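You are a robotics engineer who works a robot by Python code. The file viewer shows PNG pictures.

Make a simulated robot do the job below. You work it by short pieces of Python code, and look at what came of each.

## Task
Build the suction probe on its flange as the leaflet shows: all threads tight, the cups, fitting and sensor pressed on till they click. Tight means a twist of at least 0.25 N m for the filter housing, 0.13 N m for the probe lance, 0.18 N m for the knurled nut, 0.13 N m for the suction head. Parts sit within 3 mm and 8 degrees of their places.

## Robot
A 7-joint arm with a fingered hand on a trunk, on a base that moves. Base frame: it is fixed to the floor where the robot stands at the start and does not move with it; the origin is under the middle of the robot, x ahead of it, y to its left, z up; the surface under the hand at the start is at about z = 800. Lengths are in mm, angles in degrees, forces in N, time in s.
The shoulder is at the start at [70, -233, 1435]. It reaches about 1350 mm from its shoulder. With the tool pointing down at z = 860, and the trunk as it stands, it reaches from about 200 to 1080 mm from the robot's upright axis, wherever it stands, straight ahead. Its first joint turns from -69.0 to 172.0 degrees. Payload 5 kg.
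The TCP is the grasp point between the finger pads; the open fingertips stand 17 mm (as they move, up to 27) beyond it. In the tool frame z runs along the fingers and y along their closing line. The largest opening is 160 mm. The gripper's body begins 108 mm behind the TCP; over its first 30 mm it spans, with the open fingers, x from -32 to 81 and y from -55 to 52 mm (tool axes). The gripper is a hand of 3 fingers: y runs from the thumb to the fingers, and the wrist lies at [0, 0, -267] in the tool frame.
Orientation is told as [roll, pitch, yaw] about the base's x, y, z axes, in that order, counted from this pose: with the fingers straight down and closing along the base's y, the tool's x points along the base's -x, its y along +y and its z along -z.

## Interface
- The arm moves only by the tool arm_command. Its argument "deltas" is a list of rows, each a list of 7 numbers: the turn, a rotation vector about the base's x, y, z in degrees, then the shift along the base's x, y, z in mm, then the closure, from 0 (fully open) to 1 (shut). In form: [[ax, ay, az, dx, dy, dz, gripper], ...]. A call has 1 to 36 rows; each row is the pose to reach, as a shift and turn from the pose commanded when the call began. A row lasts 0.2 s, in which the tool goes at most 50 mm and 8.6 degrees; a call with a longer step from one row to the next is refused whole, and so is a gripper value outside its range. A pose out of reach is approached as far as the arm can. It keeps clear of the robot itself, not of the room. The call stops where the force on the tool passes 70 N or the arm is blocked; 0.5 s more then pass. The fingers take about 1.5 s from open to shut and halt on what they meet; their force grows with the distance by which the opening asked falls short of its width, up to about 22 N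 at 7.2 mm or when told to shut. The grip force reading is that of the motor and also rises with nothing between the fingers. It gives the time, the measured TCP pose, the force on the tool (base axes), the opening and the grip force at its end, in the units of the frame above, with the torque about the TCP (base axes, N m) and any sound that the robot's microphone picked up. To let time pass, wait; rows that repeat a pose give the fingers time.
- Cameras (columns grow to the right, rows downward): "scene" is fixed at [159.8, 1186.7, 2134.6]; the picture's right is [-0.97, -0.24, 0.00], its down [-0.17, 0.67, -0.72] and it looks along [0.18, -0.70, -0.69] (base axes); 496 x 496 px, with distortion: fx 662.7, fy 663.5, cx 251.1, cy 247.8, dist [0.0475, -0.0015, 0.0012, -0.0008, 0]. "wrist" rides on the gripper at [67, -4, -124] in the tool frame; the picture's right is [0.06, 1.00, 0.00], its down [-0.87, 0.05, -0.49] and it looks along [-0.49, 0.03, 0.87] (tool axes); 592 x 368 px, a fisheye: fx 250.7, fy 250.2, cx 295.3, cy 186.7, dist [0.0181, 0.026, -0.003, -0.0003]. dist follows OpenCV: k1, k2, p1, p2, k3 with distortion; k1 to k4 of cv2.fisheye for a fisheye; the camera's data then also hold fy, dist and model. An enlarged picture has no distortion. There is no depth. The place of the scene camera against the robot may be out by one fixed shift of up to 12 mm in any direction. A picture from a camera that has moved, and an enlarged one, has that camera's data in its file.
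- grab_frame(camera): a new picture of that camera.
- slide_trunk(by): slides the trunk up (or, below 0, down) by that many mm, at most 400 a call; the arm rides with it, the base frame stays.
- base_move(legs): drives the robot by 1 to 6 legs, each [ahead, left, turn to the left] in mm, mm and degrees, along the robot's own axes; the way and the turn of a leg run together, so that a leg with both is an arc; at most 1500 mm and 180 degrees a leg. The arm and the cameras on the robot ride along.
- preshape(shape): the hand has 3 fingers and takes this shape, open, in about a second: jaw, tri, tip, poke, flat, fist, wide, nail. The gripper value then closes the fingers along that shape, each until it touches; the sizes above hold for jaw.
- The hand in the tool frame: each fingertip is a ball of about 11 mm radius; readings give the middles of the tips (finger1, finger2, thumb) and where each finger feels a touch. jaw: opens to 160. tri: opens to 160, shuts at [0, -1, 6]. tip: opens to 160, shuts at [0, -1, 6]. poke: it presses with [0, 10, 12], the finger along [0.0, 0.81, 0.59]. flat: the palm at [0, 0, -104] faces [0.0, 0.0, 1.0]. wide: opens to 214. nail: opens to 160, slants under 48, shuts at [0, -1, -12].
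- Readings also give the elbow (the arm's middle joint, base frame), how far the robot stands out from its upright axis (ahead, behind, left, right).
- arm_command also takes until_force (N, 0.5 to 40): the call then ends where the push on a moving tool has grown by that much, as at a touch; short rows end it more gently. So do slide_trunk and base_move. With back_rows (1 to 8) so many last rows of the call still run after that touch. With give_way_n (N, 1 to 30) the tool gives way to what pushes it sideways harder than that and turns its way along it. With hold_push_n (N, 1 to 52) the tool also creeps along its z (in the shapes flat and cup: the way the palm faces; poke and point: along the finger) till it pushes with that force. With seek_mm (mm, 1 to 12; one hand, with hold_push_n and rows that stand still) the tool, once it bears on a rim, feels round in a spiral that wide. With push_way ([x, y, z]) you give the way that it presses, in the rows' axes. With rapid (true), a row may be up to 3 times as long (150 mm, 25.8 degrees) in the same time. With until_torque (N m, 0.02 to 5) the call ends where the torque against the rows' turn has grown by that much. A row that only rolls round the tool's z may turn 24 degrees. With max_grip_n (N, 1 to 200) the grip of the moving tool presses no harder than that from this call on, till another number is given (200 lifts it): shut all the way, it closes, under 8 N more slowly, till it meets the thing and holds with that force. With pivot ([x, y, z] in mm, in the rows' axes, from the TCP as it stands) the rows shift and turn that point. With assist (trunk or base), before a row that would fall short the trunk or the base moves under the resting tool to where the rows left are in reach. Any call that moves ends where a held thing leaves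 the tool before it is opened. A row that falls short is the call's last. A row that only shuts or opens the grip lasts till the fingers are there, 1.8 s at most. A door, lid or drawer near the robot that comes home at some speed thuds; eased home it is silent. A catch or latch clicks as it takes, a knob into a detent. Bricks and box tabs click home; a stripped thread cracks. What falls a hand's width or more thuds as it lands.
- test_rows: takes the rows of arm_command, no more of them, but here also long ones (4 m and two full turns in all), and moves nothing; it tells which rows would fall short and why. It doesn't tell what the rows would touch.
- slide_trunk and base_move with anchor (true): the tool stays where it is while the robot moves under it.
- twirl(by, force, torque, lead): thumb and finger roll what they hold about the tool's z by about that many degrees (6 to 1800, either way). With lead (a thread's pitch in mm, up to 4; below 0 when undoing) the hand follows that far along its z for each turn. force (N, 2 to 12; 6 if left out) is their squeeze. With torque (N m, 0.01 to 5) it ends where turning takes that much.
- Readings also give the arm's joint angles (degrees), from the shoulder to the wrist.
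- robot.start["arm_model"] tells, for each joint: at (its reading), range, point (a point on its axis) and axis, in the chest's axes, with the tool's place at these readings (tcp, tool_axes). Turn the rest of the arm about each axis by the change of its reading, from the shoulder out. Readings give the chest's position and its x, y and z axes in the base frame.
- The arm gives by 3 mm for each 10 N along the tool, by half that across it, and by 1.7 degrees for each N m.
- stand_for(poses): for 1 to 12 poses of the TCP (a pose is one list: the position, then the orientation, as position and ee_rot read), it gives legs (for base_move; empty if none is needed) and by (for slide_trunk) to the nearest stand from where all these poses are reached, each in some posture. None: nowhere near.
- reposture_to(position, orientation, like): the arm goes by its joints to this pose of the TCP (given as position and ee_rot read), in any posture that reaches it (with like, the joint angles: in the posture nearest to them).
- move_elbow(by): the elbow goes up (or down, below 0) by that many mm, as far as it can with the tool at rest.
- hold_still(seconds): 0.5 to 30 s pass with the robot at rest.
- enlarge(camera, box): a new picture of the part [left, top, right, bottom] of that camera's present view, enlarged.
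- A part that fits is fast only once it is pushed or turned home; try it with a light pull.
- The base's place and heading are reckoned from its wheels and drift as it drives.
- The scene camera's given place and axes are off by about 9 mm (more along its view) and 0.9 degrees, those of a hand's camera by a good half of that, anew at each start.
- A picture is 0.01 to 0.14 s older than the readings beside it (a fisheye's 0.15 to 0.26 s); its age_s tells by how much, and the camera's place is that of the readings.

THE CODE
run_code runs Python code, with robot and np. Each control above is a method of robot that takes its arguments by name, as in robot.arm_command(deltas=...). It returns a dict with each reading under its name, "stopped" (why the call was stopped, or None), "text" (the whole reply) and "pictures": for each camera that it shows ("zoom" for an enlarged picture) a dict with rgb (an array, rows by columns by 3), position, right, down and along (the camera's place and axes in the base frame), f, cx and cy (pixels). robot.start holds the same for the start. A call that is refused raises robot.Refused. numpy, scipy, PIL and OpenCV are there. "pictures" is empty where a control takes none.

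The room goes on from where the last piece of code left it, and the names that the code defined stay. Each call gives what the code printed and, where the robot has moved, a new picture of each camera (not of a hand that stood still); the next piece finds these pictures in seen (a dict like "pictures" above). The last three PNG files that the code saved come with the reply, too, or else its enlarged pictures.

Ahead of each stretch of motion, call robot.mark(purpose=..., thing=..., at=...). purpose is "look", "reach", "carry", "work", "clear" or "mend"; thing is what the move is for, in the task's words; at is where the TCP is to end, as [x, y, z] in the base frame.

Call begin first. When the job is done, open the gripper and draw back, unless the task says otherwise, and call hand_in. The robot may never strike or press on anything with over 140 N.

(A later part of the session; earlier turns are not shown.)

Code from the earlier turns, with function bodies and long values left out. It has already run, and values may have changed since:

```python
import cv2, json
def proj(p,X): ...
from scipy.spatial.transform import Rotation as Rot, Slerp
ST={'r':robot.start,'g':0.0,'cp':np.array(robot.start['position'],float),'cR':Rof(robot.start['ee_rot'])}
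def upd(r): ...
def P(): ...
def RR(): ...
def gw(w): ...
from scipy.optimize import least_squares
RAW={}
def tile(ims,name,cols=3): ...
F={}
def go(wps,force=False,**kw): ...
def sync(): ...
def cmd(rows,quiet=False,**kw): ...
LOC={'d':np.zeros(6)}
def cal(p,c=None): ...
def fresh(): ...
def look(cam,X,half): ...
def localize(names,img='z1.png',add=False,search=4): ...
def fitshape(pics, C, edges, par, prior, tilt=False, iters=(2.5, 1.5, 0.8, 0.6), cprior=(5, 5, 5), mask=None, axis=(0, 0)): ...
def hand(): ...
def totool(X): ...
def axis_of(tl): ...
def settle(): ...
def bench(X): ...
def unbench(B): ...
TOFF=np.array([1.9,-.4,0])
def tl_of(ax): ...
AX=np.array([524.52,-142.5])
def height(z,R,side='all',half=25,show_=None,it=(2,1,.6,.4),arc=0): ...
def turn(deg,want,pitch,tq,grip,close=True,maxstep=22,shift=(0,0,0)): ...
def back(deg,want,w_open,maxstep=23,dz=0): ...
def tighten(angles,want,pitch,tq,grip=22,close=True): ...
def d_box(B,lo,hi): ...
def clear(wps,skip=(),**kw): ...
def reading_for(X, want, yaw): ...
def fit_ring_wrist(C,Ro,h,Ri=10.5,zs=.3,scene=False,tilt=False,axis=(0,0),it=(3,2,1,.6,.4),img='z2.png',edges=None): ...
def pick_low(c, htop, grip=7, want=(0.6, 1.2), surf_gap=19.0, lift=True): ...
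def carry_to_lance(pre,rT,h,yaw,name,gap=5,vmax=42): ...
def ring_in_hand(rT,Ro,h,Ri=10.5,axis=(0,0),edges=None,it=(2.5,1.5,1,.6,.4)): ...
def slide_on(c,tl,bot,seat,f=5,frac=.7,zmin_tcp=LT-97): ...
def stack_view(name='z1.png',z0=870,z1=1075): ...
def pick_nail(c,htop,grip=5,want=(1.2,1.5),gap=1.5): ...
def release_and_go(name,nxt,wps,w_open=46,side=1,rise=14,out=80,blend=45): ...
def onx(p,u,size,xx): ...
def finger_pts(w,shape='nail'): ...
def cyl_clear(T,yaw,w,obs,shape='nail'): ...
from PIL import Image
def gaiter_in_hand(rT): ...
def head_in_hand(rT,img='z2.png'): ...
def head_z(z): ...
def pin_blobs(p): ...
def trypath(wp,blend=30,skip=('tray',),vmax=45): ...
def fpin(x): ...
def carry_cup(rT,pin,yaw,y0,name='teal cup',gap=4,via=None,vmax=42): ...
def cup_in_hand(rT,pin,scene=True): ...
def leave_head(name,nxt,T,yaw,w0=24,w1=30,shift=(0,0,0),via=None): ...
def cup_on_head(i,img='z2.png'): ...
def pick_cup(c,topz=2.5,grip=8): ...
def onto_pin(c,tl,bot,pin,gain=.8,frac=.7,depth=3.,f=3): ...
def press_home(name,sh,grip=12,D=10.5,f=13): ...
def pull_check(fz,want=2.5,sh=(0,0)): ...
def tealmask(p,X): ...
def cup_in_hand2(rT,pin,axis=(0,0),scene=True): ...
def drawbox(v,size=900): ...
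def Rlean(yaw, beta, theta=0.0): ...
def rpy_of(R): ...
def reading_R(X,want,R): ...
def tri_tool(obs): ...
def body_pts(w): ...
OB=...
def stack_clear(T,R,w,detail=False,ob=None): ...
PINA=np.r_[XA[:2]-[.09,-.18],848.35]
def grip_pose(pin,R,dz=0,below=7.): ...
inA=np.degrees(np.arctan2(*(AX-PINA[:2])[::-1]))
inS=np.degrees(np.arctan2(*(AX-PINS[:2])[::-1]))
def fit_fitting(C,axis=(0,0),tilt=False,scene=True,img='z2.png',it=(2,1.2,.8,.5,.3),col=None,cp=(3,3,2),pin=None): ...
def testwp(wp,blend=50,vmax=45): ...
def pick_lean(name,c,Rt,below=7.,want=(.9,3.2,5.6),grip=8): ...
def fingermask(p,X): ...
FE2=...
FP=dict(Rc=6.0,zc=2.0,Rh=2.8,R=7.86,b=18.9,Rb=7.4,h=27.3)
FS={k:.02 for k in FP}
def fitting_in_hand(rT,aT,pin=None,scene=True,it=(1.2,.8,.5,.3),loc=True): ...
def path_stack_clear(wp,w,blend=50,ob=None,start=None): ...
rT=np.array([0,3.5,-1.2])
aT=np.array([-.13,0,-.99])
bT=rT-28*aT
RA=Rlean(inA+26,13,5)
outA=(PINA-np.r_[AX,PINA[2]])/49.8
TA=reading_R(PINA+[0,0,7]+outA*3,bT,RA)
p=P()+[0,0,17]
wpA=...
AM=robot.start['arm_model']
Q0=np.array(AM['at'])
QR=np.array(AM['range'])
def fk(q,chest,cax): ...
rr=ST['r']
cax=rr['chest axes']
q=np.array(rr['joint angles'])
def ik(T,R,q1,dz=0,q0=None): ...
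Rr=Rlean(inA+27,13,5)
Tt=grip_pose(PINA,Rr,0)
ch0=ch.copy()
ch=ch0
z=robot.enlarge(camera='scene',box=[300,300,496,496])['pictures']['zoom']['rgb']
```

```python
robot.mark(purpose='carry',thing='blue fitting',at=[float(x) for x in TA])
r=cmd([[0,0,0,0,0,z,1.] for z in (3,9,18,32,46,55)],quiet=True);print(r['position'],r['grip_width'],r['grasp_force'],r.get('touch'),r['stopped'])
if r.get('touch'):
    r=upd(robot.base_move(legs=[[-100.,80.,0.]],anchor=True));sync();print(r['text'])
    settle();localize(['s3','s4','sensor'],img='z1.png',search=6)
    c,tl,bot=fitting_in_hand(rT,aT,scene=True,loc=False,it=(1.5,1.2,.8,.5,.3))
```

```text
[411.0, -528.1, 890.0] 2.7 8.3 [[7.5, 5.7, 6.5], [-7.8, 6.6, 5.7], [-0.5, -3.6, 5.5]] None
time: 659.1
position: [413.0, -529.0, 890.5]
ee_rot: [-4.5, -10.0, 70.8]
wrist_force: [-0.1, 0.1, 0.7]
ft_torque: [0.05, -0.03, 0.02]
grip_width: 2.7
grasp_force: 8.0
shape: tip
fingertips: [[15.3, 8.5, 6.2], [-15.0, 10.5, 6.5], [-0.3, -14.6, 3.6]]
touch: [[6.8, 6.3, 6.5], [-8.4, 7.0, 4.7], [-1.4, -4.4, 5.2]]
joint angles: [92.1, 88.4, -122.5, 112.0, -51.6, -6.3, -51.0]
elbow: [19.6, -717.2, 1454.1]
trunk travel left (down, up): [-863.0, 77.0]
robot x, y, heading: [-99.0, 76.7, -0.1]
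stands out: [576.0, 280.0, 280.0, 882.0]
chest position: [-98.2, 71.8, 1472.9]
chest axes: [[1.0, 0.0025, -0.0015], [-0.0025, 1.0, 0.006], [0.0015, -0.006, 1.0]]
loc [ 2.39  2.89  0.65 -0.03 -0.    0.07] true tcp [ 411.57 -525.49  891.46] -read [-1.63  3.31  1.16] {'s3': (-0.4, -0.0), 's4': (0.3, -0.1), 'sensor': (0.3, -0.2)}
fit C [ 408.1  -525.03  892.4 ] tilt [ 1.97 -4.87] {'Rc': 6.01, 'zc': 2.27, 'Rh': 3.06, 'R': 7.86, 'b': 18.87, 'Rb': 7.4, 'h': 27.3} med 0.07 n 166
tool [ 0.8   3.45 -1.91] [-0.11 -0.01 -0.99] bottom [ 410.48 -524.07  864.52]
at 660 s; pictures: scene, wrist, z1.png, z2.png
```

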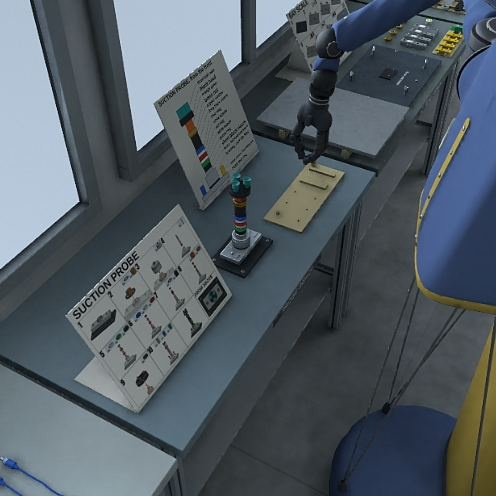

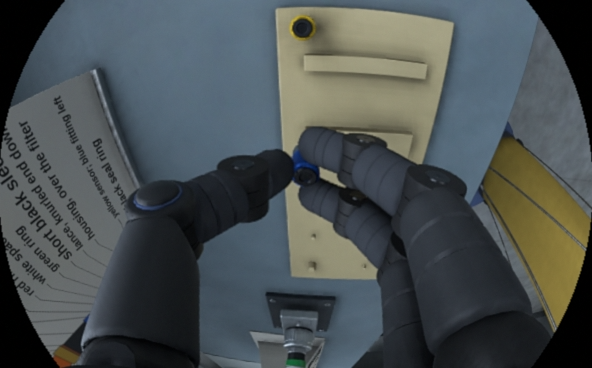

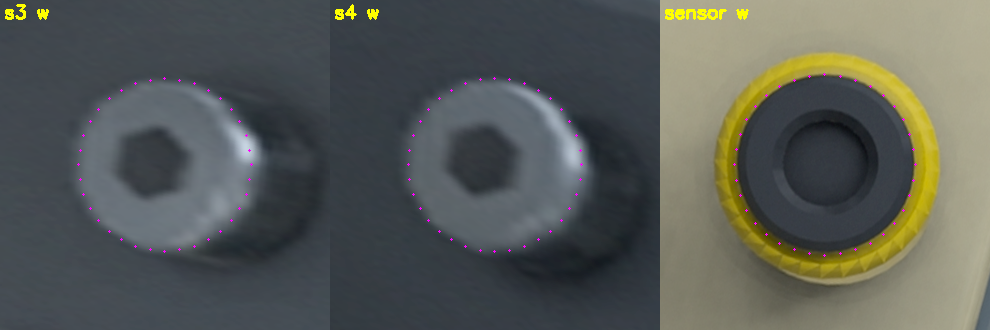

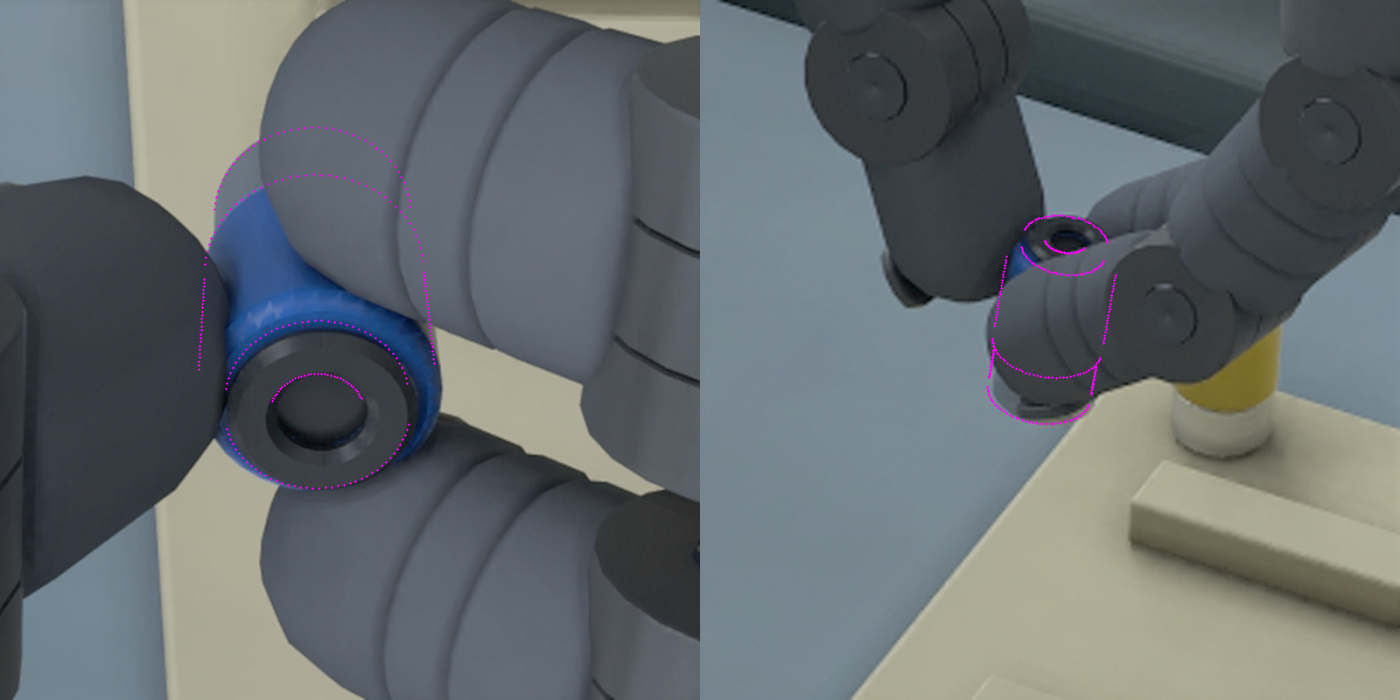

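```python
rT=np.array([.6,3.45,-1.7]);aT=np.array([-.115,-.005,-.993]);bT=rT-28*aT
RA=Rlean(inA+26,13,5);TA=reading_R(PINA+[0,0,7]+outA*3,bT,RA)
wpA=[(np.array([440,-310,895.]),rpy_of(Rlean(25,11,15)),None),(np.array([415,-130,890.]),rpy_of(Rlean(-30,12,10)),None),(unbench(bench(TA)+[-80,40,8]),rpy_of(Rlean(-62,13,5)),None),(unbench(bench(TA)+[-18,20,3]),rpy_of(RA),None),(TA,rpy_of(RA),None)]
m1=path_stack_clear(wpA,4);m2=clear(wpA,blend=50,skip=('tray','head','lance'));n,tx=testwp(wpA,vmax=38);print(n,tx)
if 'every row is in reach' in tx and m1>6 and m2>5:
    r=go(wpA,blend=50,vmax=38,hold=1,quiet=True);print(r['position'],r['ee_rot'],r['joint angles'],r['grip_width'],r['grasp_force'],r.get('touch'),r['wrist_force'],r['stopped']);settle()
    c,tl,bot=fitting_in_hand(rT,aT,pin=PINA)
    t,R=hand();print(stack_clear(t+R@TOFF,R,4,True))
```

```text
stack {'housing': 10.9, 'rings': 18.9, 'gaiter': 21.5, 'head': 10.2, 'cA': 43.2, 'cB': 13.2, 'cC': 44.0}
clearance {'L1': 23, 'L1s': 124, 'L2': 179, 'wall': 318, 'plate': 127, 'flange': 9}
23 every row is in reach
[537.0, -89.1, 880.8] [-1.4, -13.0, -79.4] [89.8, 26.7, -120.0, 110.5, -74.7, -13.4, 163.7] 2.6 8.2 [[7.3, 5.6, 6.6], [-8.0, 7.8, 5.2], [-1.0, -3.3, 4.9]] [0.2, -0.6, -0.4] None
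loc [-2.7   1.6   0.68 -0.03 -0.05  0.04] true tcp [534.6  -91.61 881.53] -read [-2.3  -2.31  0.73] {'s1': (0.2, 0.5), 's2': (-0.1, -0.3)}
fit C [537.31 -89.48 883.71] tilt [-6.11  0.47] {'Rc': 6.01, 'zc': 2.27, 'Rh': 3.06, 'R': 7.86, 'b': 18.87, 'Rb': 7.4, 'h': 27.3} med 0.06 n 274
tool [ 0.49  4.04 -1.5 ] [-0.12  0.01 -0.99] bottom [537.08 -92.46 855.87] ('off', array([ 0.86, -2.12]), 'top off', array([ 0.63, -5.1 ]))
{'housing': 9.1, 'rings': 17.1, 'gaiter': 20.3, 'head': 8.7, 'cA': 42.4, 'cB': 12.1, 'cC': 42.3}
at 665 s; pictures: scene, wrist, z2.png
```

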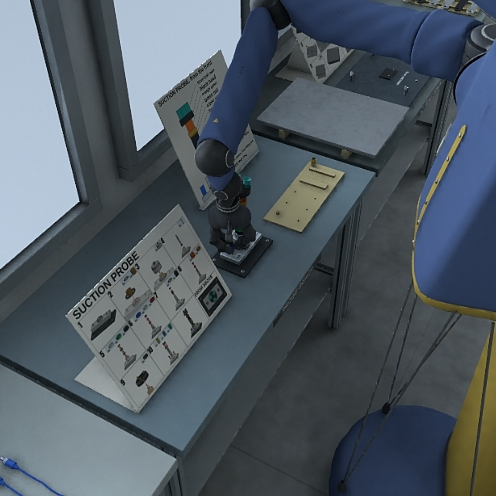

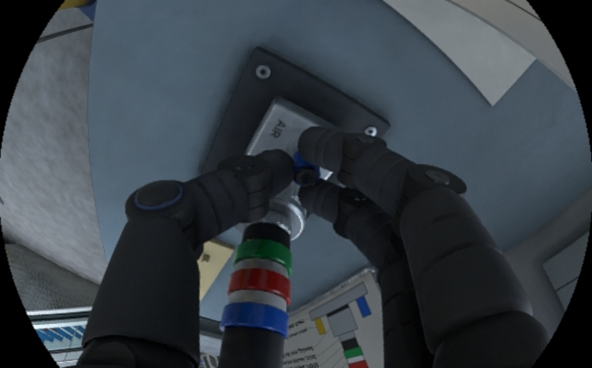

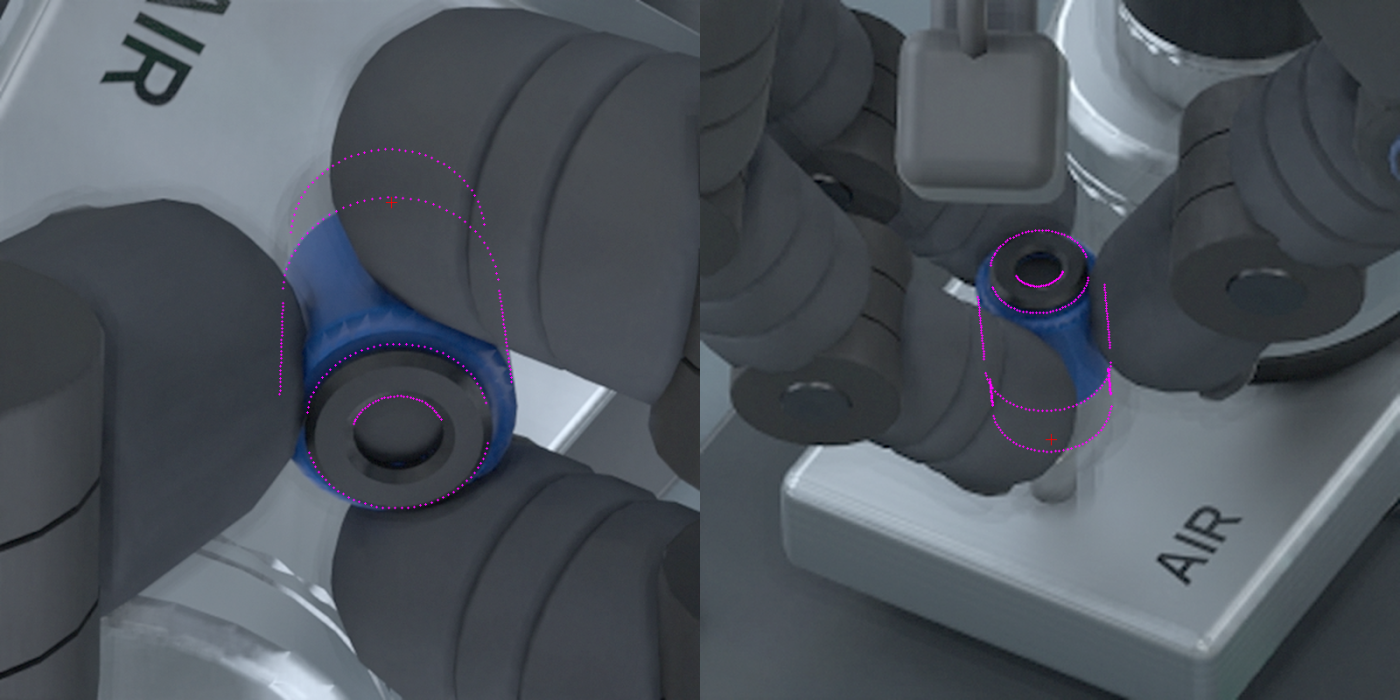

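```python
r=onto_pin(c,tl,bot,PINA,gain=.85,frac=0.,depth=3.5)
c,tl,bot=fitting_in_hand([.5,3.9,-1.6],[-.12,.01,-.99],pin=PINA)
t,R=hand();print(stack_clear(t+R@TOFF,R,4,True),ST['r']['joint angles'])
```

```text
d [ 0.73 -1.8   0.  ] [537.2, -91.8, 871.4] [0.1, 1.0, 0.7] None None
[0.15, 1.53, 0.04]
loc [-3.39  1.4   0.58  0.03  0.02 -0.  ] true tcp [534.2  -93.91 871.97] -read [-2.9  -2.11  0.57] {'s4': (-0.3, -6.8), 's1': (-0.2, 0.9), 's2': (0.7, -0.2)}
fit C [537.96 -92.93 873.15] tilt [-4.85  0.37] {'Rc': 6.0, 'zc': 2.27, 'Rh': 3.06, 'R': 7.86, 'b': 18.87, 'Rb': 7.4, 'h': 27.3} med 0.08 n 279
tool [ 0.43  4.04 -1.62] [-0.14  0.   -0.99] bottom [537.78 -95.3  845.25] ('off', array([0.16, 0.72]), 'top off', array([-0.02, -1.65]))
{'housing': 6.6, 'rings': 13.9, 'gaiter': 16.9, 'head': 7.8, 'cA': 41.2, 'cB': 14.3, 'cC': 41.4} [89.0, 26.9, -120.3, 109.8, -74.2, -14.1, 163.0]
at 668 s; pictures: scene, wrist, z2.png
```

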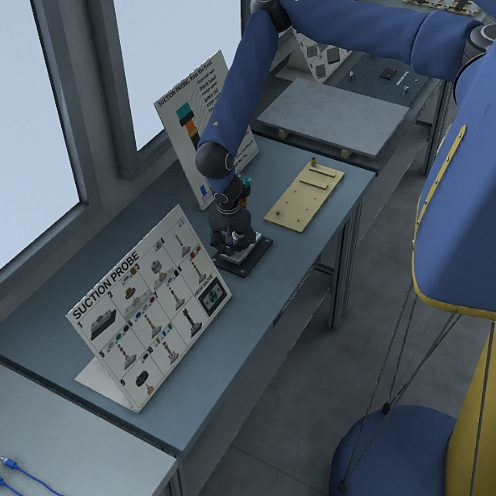

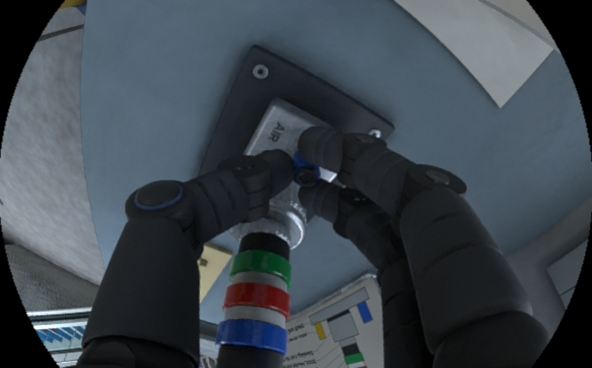

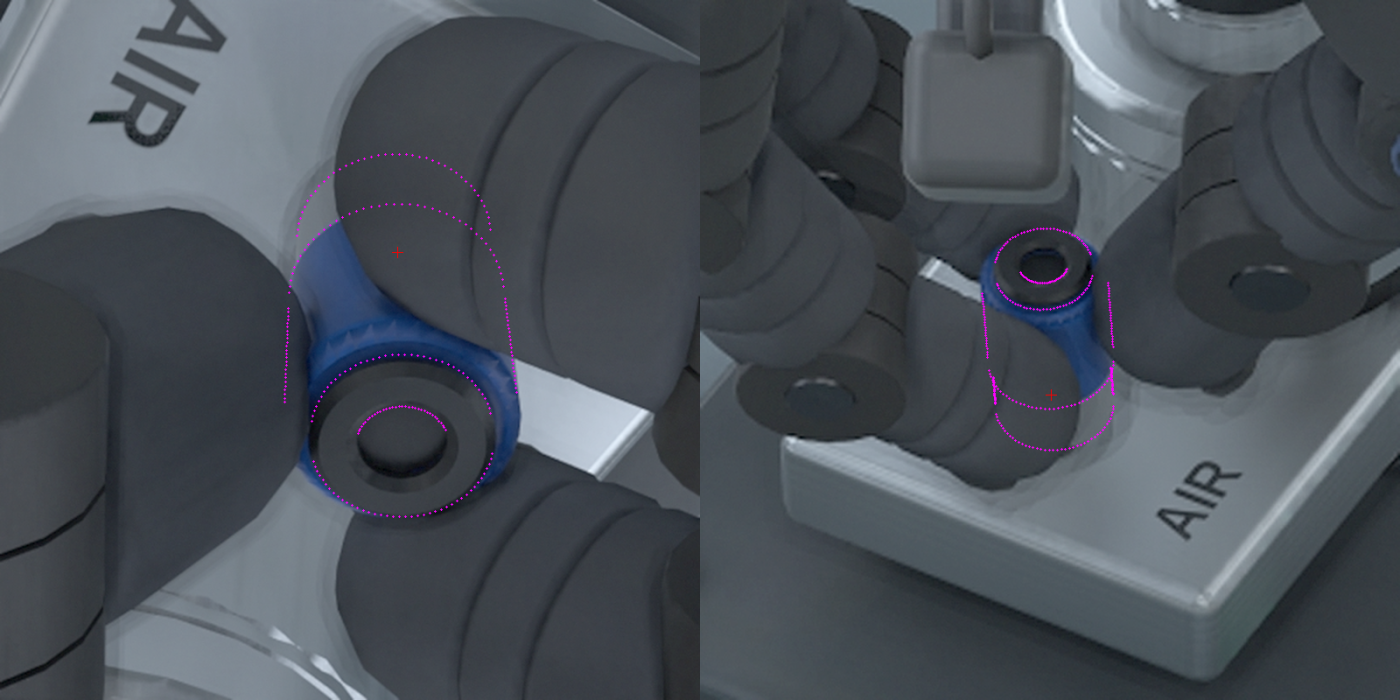

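```python
robot.mark(purpose='work',thing='blue fitting',at=[float(x) for x in P()-[0,1.5,5]])
zs=np.arange(.7,9.2,.7)
rows=[[0,0,0,0,-1.7*min(1,(i+1)/3),-z,1.] for i,z in enumerate(zs)]
r=cmd(rows+[rows[-1]]*2,until_force=14,max_grip_n=12,quiet=True);print(r['position'],r['wrist_force'],r.get('mean force'),r['grip_width'],r['grasp_force'],r.get('touch'),'HEARD',r.get('heard'),r['stopped']);fresh()
c,tl,bot=fitting_in_hand([.3,4.2,-2.2],[-.18,.0,-.98],pin=PINA)
t,R=hand();print(stack_clear(t+R@TOFF,R,4,True))
```

```text
[537.5, -93.4, 864.6] [-1.6, 0.1, 9.7] [-1.17, 0.24, 10.27] 1.1 12.1 [[7.4, 5.7, 7.7], [-8.5, 8.2, 4.3], [-1.2, -3.7, 5.8]] HEARD snap None
loc [-2.32  1.59  0.17 -0.08 -0.06 -0.06] true tcp [535.47 -95.37 865.74] -read [-2.03 -1.97  1.14] {'s3': (-29.5, 0.4), 's1': (0.6, 0.1), 's2': (-0.4, -0.4)}
fit C [537.98 -93.07 869.17] tilt [-3.89 -0.2 ] {'Rc': 6.02, 'zc': 2.27, 'Rh': 3.04, 'R': 7.86, 'b': 18.87, 'Rb': 7.4, 'h': 27.3} med 0.08 n 241
tool [ 0.78  3.92 -3.2 ] [-0.16 -0.01 -0.99] bottom [538.08 -94.97 841.24] ('off', array([-0.14,  0.39]), 'top off', array([-0.05, -1.51]))
{'housing': 6.0, 'rings': 13.4, 'gaiter': 16.9, 'head': 8.4, 'cA': 42.4, 'cB': 18.8, 'cC': 43.0}
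at 671 s; pictures: scene, wrist, z2.png
```

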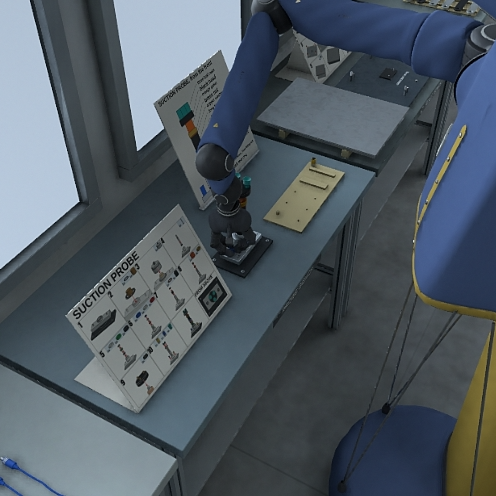

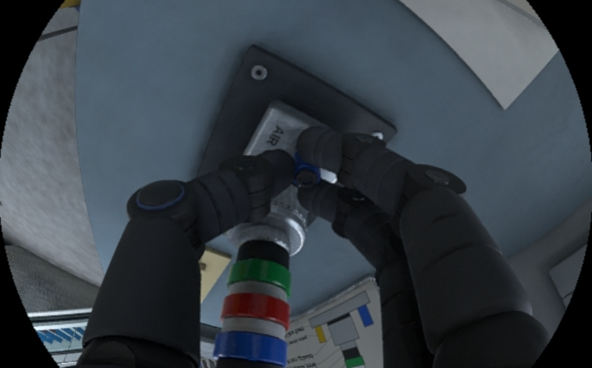

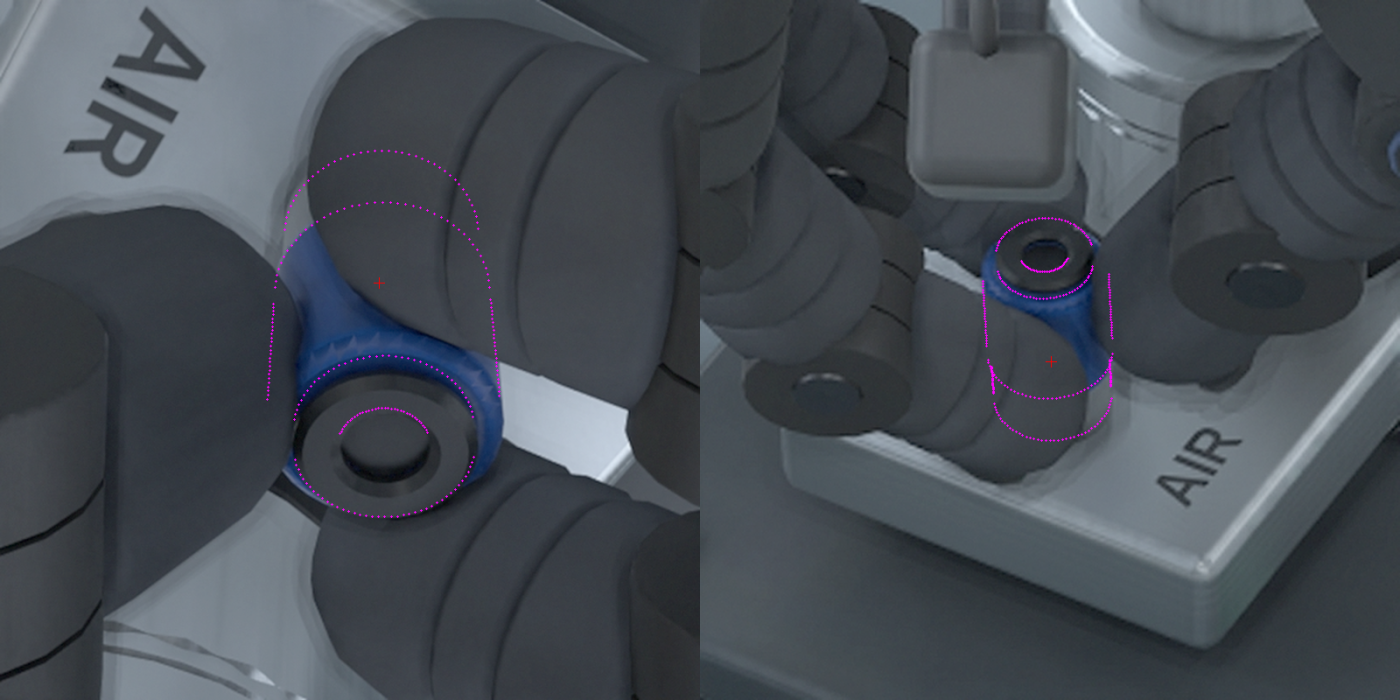

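```python
r=cmd([[0,0,0,-.1,-.7,0,1.],[0,0,0,-.1,-1.2,.3,1.]]+[[0,0,0,-.1,-.8,z,1.] for z in (2,3.8,4.8,4.8,4.8)],quiet=True);print(r['position'],r.get('mean force'),r.get('heard'),r['stopped'],r['grip_width']);fresh()
c,tl,bot=fitting_in_hand([.6,4.,-2.4],[-.18,.0,-.98],pin=PINA)
t,R=hand();print(stack_clear(t+R@TOFF,R,4,True),stack_clear(t+R@TOFF,R,18,True))
```

```text
[537.2, -93.5, 865.0] [-0.44, 1.23, 2.18] None None 1.0
loc [-2.38  1.61  0.23 -0.08 -0.08 -0.03] true tcp [535.11 -95.55 866.12] -read [-2.09 -2.05  1.12] {'s3': (-30.7, 0.3), 's1': (0.6, 0.3), 's2': (-0.4, -0.6)}
fit C [537.92 -93.37 869.1 ] tilt [-2.64 -0.25] {'Rc': 6.01, 'zc': 2.27, 'Rh': 3.05, 'R': 7.86, 'b': 18.87, 'Rb': 7.4, 'h': 27.3} med 0.06 n 234
tool [ 0.78  4.11 -2.78] [-0.18 -0.02 -0.98] bottom [538.04 -94.66 841.13] ('off', array([-0.11,  0.08]), 'top off', array([ 0.02, -1.21]))
{'housing': 5.7, 'rings': 12.9, 'gaiter': 16.4, 'head': 8.0, 'cA': 41.9, 'cB': 18.3, 'cC': 42.5} {'housing': 7.6, 'rings': 12.9, 'gaiter': 16.4, 'head': 8.0, 'cA': 41.9, 'cB': 18.3, 'cC': 42.5}
at 673 s; pictures: scene, wrist, z2.png
```

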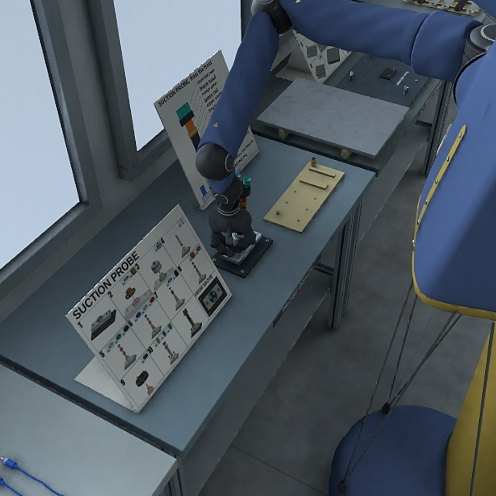

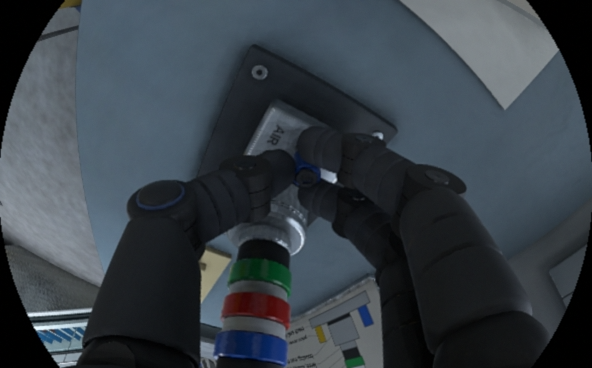

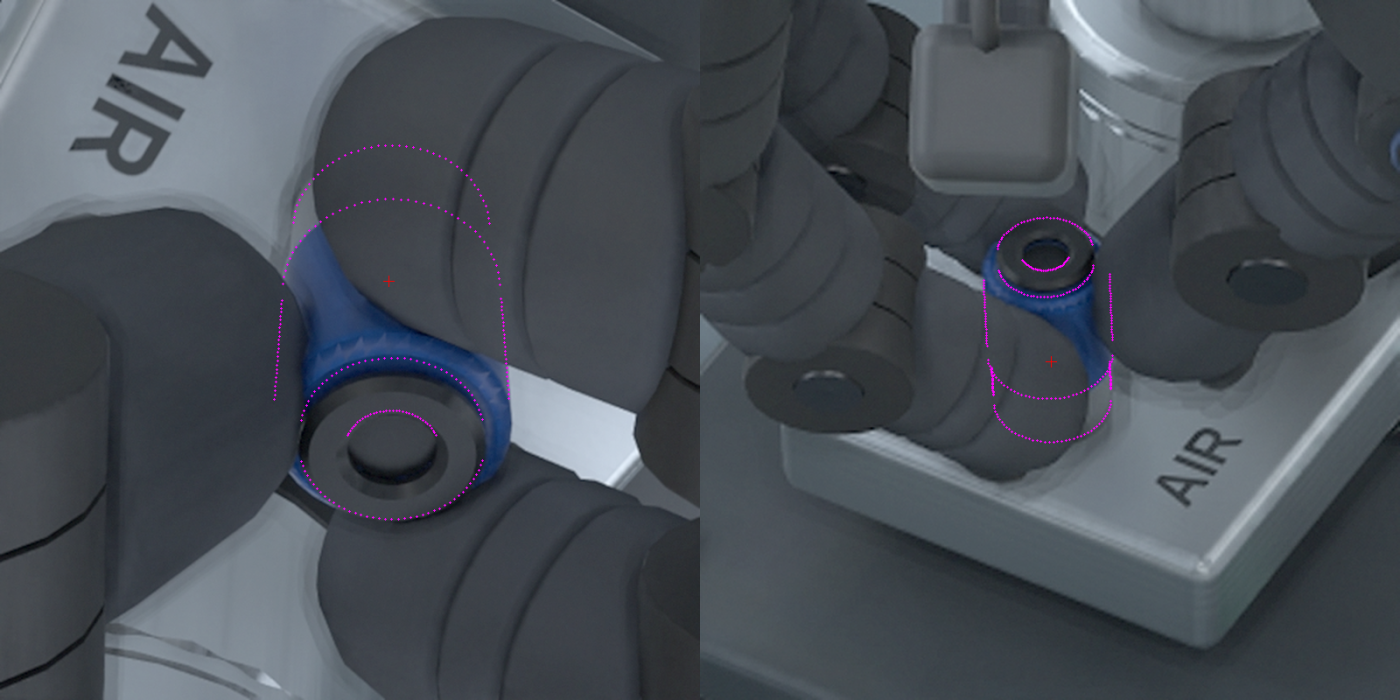

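```python
r=cmd([[0,0,0,0,0,z,1.] for z in (1.3,2.3,2.3,2.3)],quiet=True);print(r['position'],r.get('mean force'),r.get('heard'),r['stopped'],r['grip_width']);fresh()
c,tl,bot=fitting_in_hand([.7,4.,-2.2],[-.18,-.02,-.98],pin=PINA)
OB2=dict(OB,fit=(PINA[:2]+[0,.7],8.,840,869))
SN=F['sensor2']['C'].copy();RS=Rlean(inS+26,13,5);Rp=Rlean(70,13,5)
TS=reading_R(SN+[0,0,27],(0.5,4.,0),Rp)+[0,-1,0]
p=P();e0=list(ST['r']['ee_rot'])
wpS=[(p+outA*14+[0,0,30],e0,None),(unbench(bench(p)+[-80,38,36]),rpy_of(Rlean(-62,13,5)),None),(np.array([410,-130,905.]),rpy_of(Rlean(-30,12,5)),None),(np.array([430,-330,905.]),rpy_of(Rlean(25,12,5)),None),(TS+[6,20,32],rpy_of(Rp),None),(TS,rpy_of(Rp),None)]
m1=path_stack_clear(wpS,26,blend=35,ob=OB2);m2=clear(wpS,blend=35,skip=('tray','head','lance'),w=26);print(testwp(wpS,blend=35))
```

```text
[536.5, -93.1, 864.4] [0.65, 2.59, -4.65] None None 0.4
loc [-3.08  1.88  1.56 -0.   -0.01  0.1 ] true tcp [534.08 -96.21 864.61] -read [-2.42 -3.11  0.21] {'s3': (-29.6, -0.2), 's1': (-0.1, 0.8), 's2': (0.2, -0.3)}
fit C [537.81 -93.85 868.77] tilt [-1.46 -0.16] {'Rc': 6.01, 'zc': 2.27, 'Rh': 3.05, 'R': 7.86, 'b': 18.87, 'Rb': 7.4, 'h': 27.3} med 0.06 n 263
tool [ 0.75  4.4  -2.38] [-0.2  -0.02 -0.98] bottom [537.89 -94.56 840.78] ('off', array([ 0.05, -0.02]), 'top off', array([ 0.13, -0.73]))
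stack {'housing': 12.1, 'rings': 18.2, 'gaiter': 21.2, 'head': 12.1, 'cA': 44.9, 'cB': 16.8, 'cC': 46.3, 'fit': 5.4}
clearance {'L1': 19, 'L1s': 121, 'L2': 151, 'wall': 303, 'plate': 38, 'flange': 5}
(24, 'every row is in reach')
at 674 s; pictures: scene, wrist, z2.png
```

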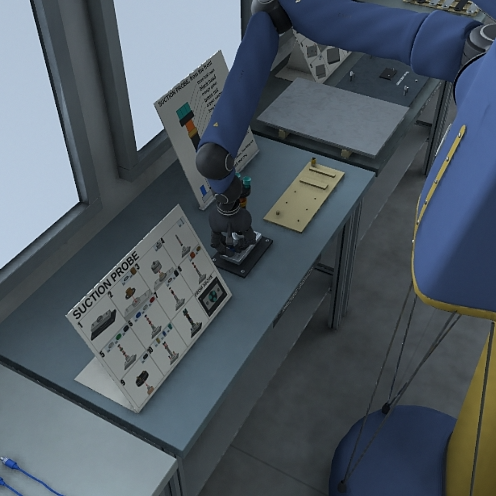

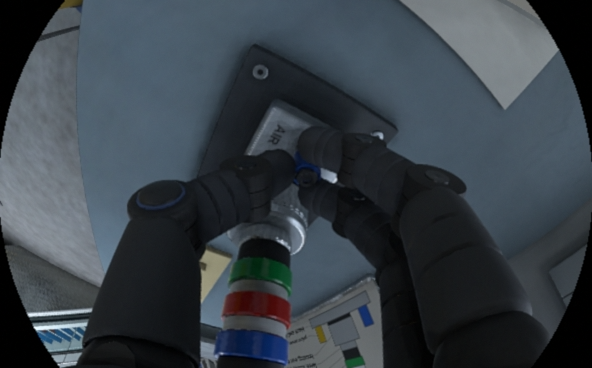

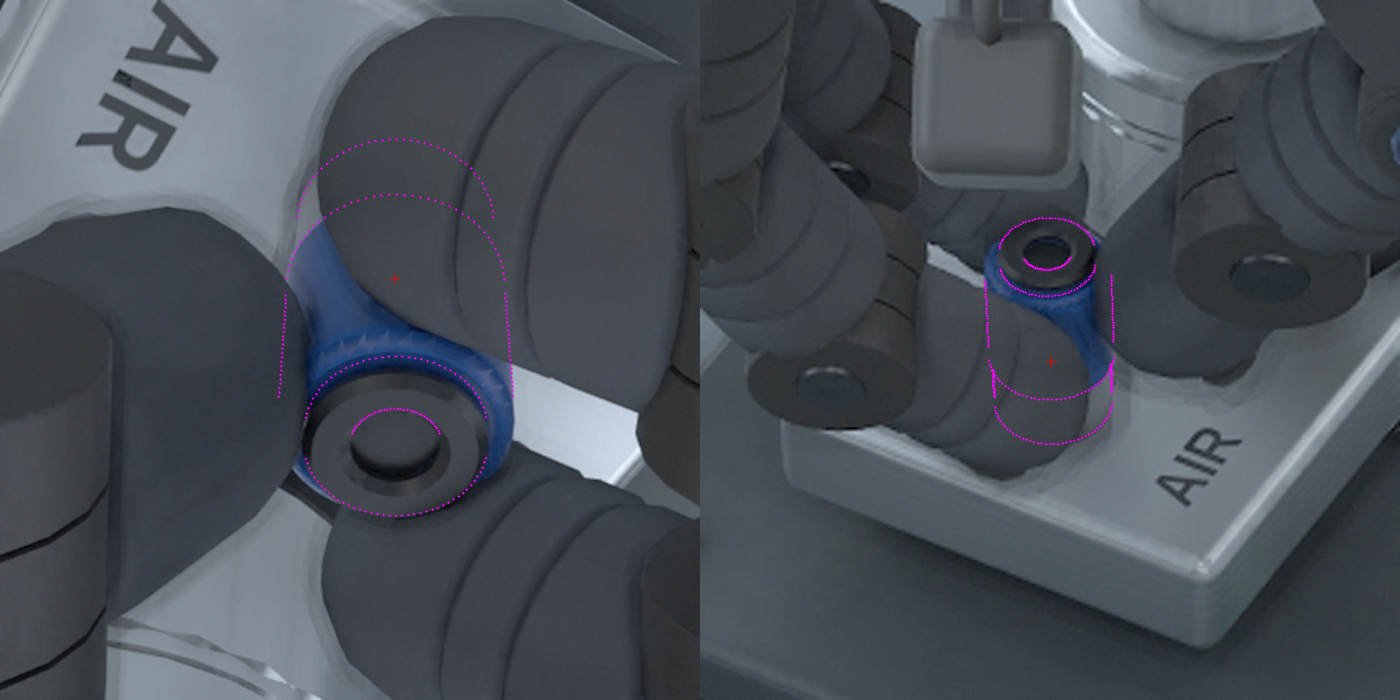

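```python
robot.mark(purpose='clear',thing='blue fitting',at=[float(x) for x in wpS[1][0]])
r=cmd([[0,0,0,0,.5,-1.,gw(26)]],quiet=True);print(r['position'],r['wrist_force'],r['grip_width'],r.get('touch'),r.get('heard'))
robot.mark(purpose='reach',thing='yellow sensor',at=[float(x) for x in TS])
r=go(wpS,blend=35,hold=2,quiet=True);print(r['position'],r['ee_rot'],r['joint angles'],r['stopped'],r.get('heard'));fresh()
s=look('scene',PINA+[0,0,6],26)
cf,tf,_,vs=fitshape([s],np.r_[PINA[:2],868.5],FE2,FP,FS,cprior=(2,2,.3),iters=(1.2,.8,.5,.3),tilt=True);print('fitting top',cf,'tilt',tf,'bottom',cf-axis_of(tf)*28,PINA);tile(vs,'z1.png')
localize(['s3','s4','sensor'],img=None)
c,tl=fit_fitting(SN,scene=False,cp=(3,3,.5))
```

```text
[536.9, -92.8, 866.3] [0.5, -0.2, -0.3] 20.9 None None
[397.6, -600.1, 864.4] [-1.1, -13.0, 69.8] [94.6, 90.6, -125.8, 102.9, -51.9, 3.6, -59.4] None None
fit C [537.83 -94.14 868.49] tilt [-0.64 -0.63] {'Rc': 6.01, 'zc': 2.27, 'Rh': 3.05, 'R': 7.86, 'b': 18.87, 'Rb': 7.4, 'h': 27.3} med 0.05 n 295
fitting top [537.83 -94.14 868.49] tilt [-0.64 -0.63] bottom [538.14 -94.45 840.5 ] [537.94 -94.58 848.35]
loc [3.19 2.58 1.22 0.03 0.03 0.  ] true tcp [ 395.24 -596.59  865.08] -read [-2.36  3.51  0.68] {'s4': (0.0, 0.0), 'sensor': (0.1, -0.4)}
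fit C [ 393.34 -594.64  838.7 ] tilt [-0.  0.] {'Rc': 6.01, 'R': 7.87, 'b': 18.91, 'Rb': 7.44, 'h': 27.39} med 0.04 n 152
tool [ 4.9   3.91 28.3 ]
at 680 s; pictures: scene, wrist, z1.png, z2.png
```

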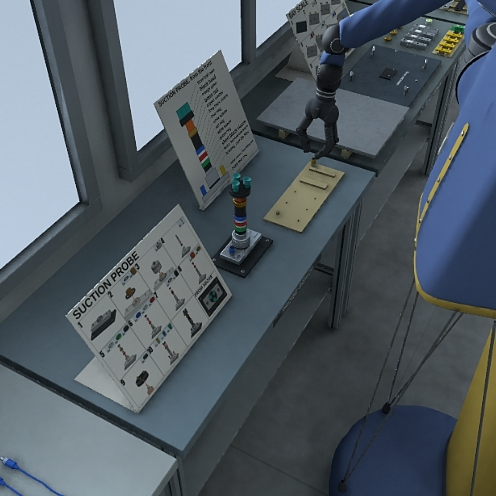

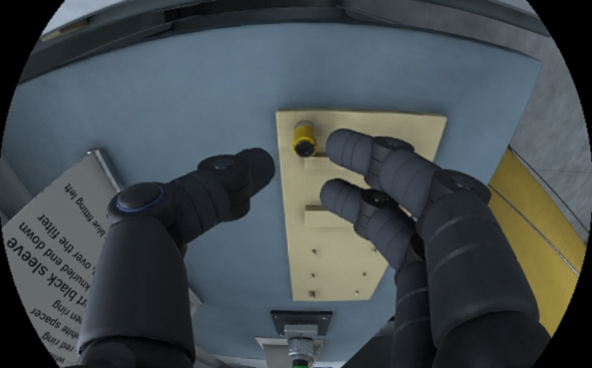

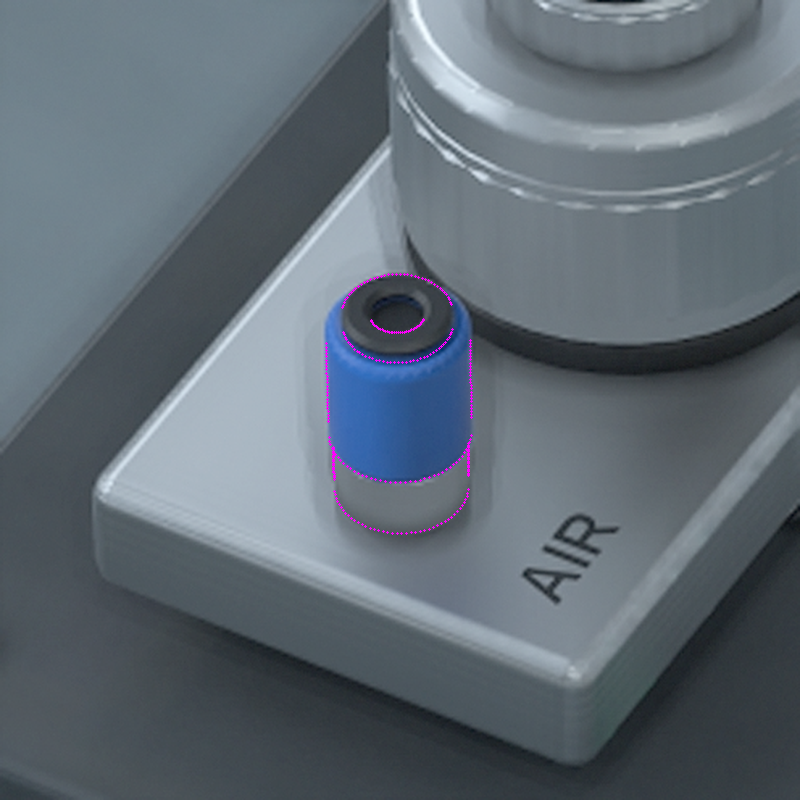

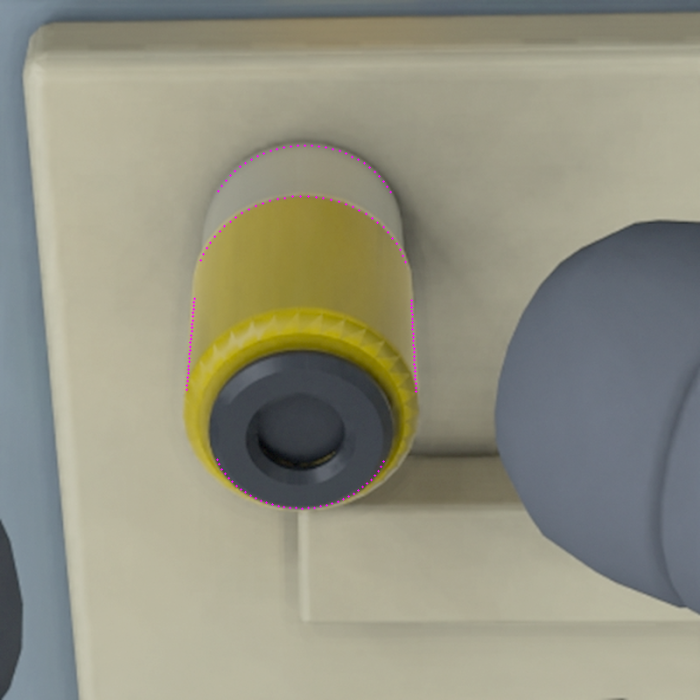

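```python
r=pick_lean('yellow sensor',c,Rp,want=(1.0,3.7,5.6))
settle();LOC['d']=LOC['d'];localize(['s3','s4','sensor'],img=None);c,tl=fit_fitting(SN,scene=False,cp=(3,3,.5));ax_t=totool(c-[0,0,7]);print('axis at the tips',ax_t,ST['r']['fingertips'])
```

```text
d [  0.67   1.16 -29.99] [399.1, -598.9, 834.8] [0.2, 0.2, -0.3] None None
loc [0. 0. 0. 0. 0. 0.] true tcp [ 399.1 -598.9  834.9] -read [ 0.  0. -0.] {}
fit C [ 395.23 -597.63  838.52] tilt [-0.  0.] {'Rc': 6.01, 'R': 7.86, 'b': 18.9, 'Rb': 7.44, 'h': 27.4} med 0.03 n 152
tool [-1.45  3.93 -1.57]
axis at the tips [0.13 4.05 5.25] [[14.9, 23.1, 6.5], [-15.1, 23.9, 5.7], [-0.2, -24.7, 5.0]]
at 682 s; pictures: scene, wrist, z2.png
```

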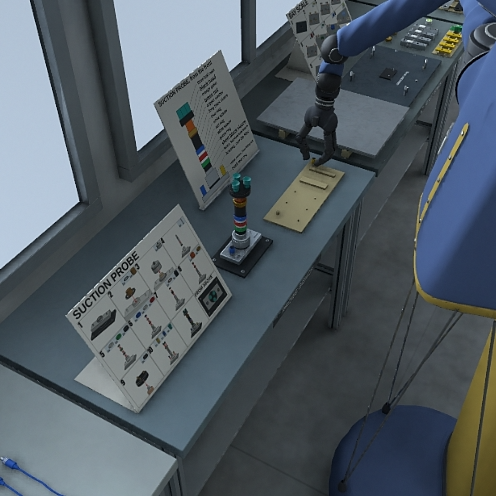

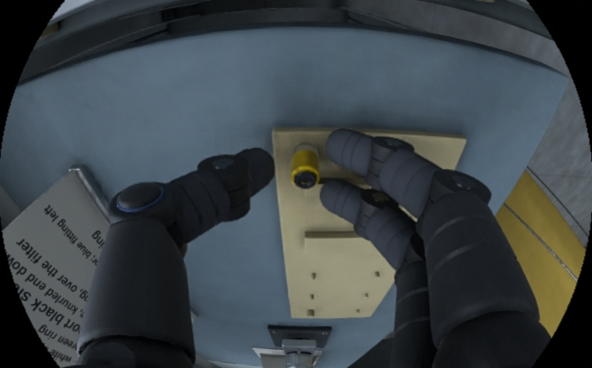

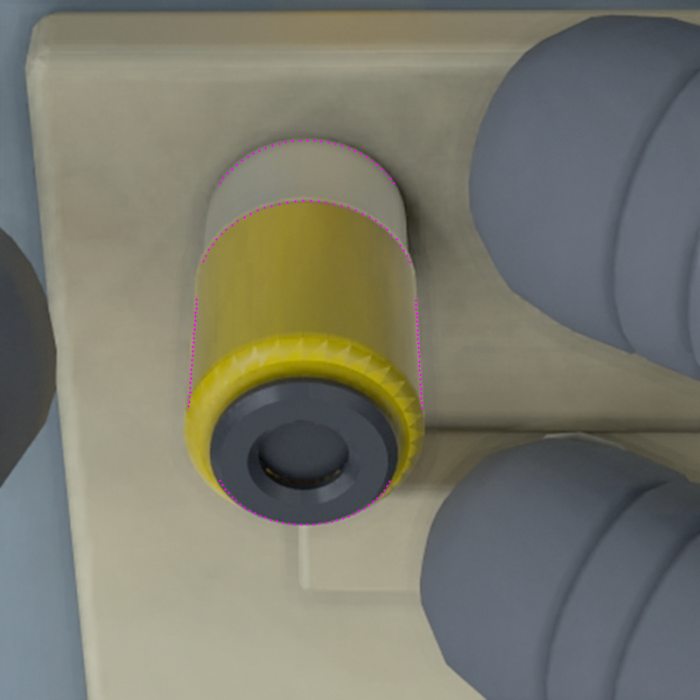

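```python
t,R=hand();d=R@np.array([-1.1,.2,0]);d[2]=0
r=cmd([[0,0,0,*d,ST['g']]]+[[0,0,0,*d,1.]]*5,max_grip_n=8,quiet=True);fresh();print(r['position'],r['grip_width'],r['grasp_force'],r.get('touch'),r['fingertips'],r.get('mean force'))
c,tl,bot=fitting_in_hand([-.3,3.9,-1.6],[-.17,0,-.985],scene=False,loc=False,it=(1.5,1.2,.8,.5,.3));t,R=hand();rT=totool(c);aT=R.T@axis_of(tl)
```

```text
[399.2, -598.9, 835.0] 1.6 6.4 [[4.9, 7.9, 6.5], [-8.1, 10.1, 5.3], [-1.2, -1.6, 5.2]] [[14.6, 10.6, 5.8], [-15.0, 14.7, 6.5], [0.5, -11.8, 5.1]] [-0.06, 0.02, 0.29]
fit C [ 395.27 -599.06  837.8 ] tilt [4.4  2.43] {'Rc': 6.01, 'zc': 2.27, 'Rh': 3.05, 'R': 7.86, 'b': 18.87, 'Rb': 7.4, 'h': 27.3} med 0.06 n 92
tool [ 0.06  3.51 -1.07] [-0.17 -0.08 -0.98] bottom [ 394.08 -596.91  809.91]
at 685 s; pictures: scene, wrist, z2.png
```

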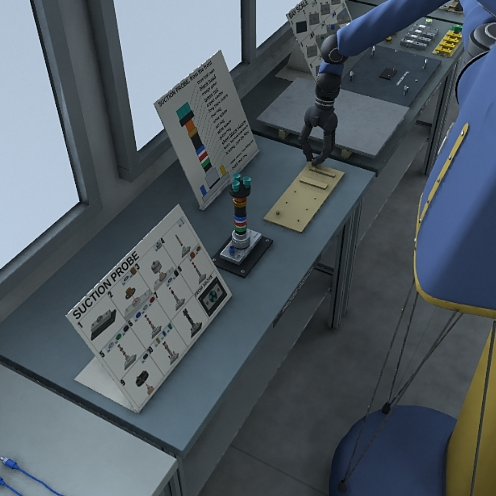

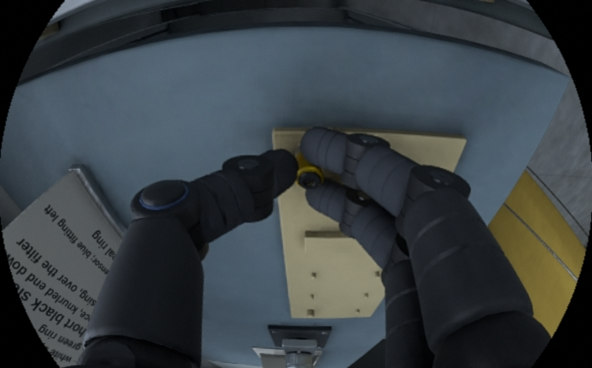

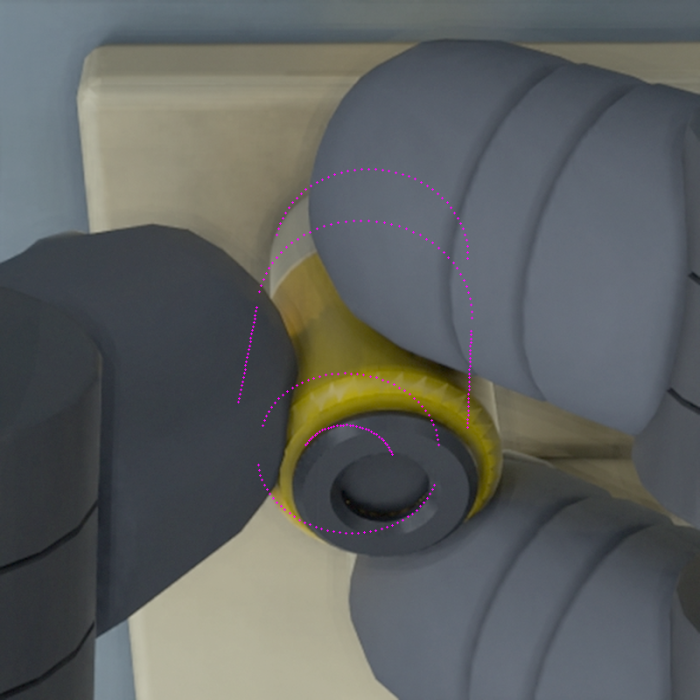

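```python
c,tl,bot=fitting_in_hand([-1.6,5.9,-1.5],[-.22,.05,-.97],scene=False,loc=False,it=(1.2,1.,.8,.5,.3));t,R=hand();rT=totool(c);aT=R.T@axis_of(tl)
```

```text
fit C [ 393.36 -596.22  838.23] tilt [-1.47 -2.21] {'Rc': 6.01, 'zc': 2.27, 'Rh': 3.05, 'R': 7.86, 'b': 18.87, 'Rb': 7.4, 'h': 27.3} med 0.05 n 106
tool [-2.01  6.26 -1.07] [-0.24  0.03 -0.97] bottom [ 394.44 -596.94  810.26]
at 685 s; pictures: z2.png
```

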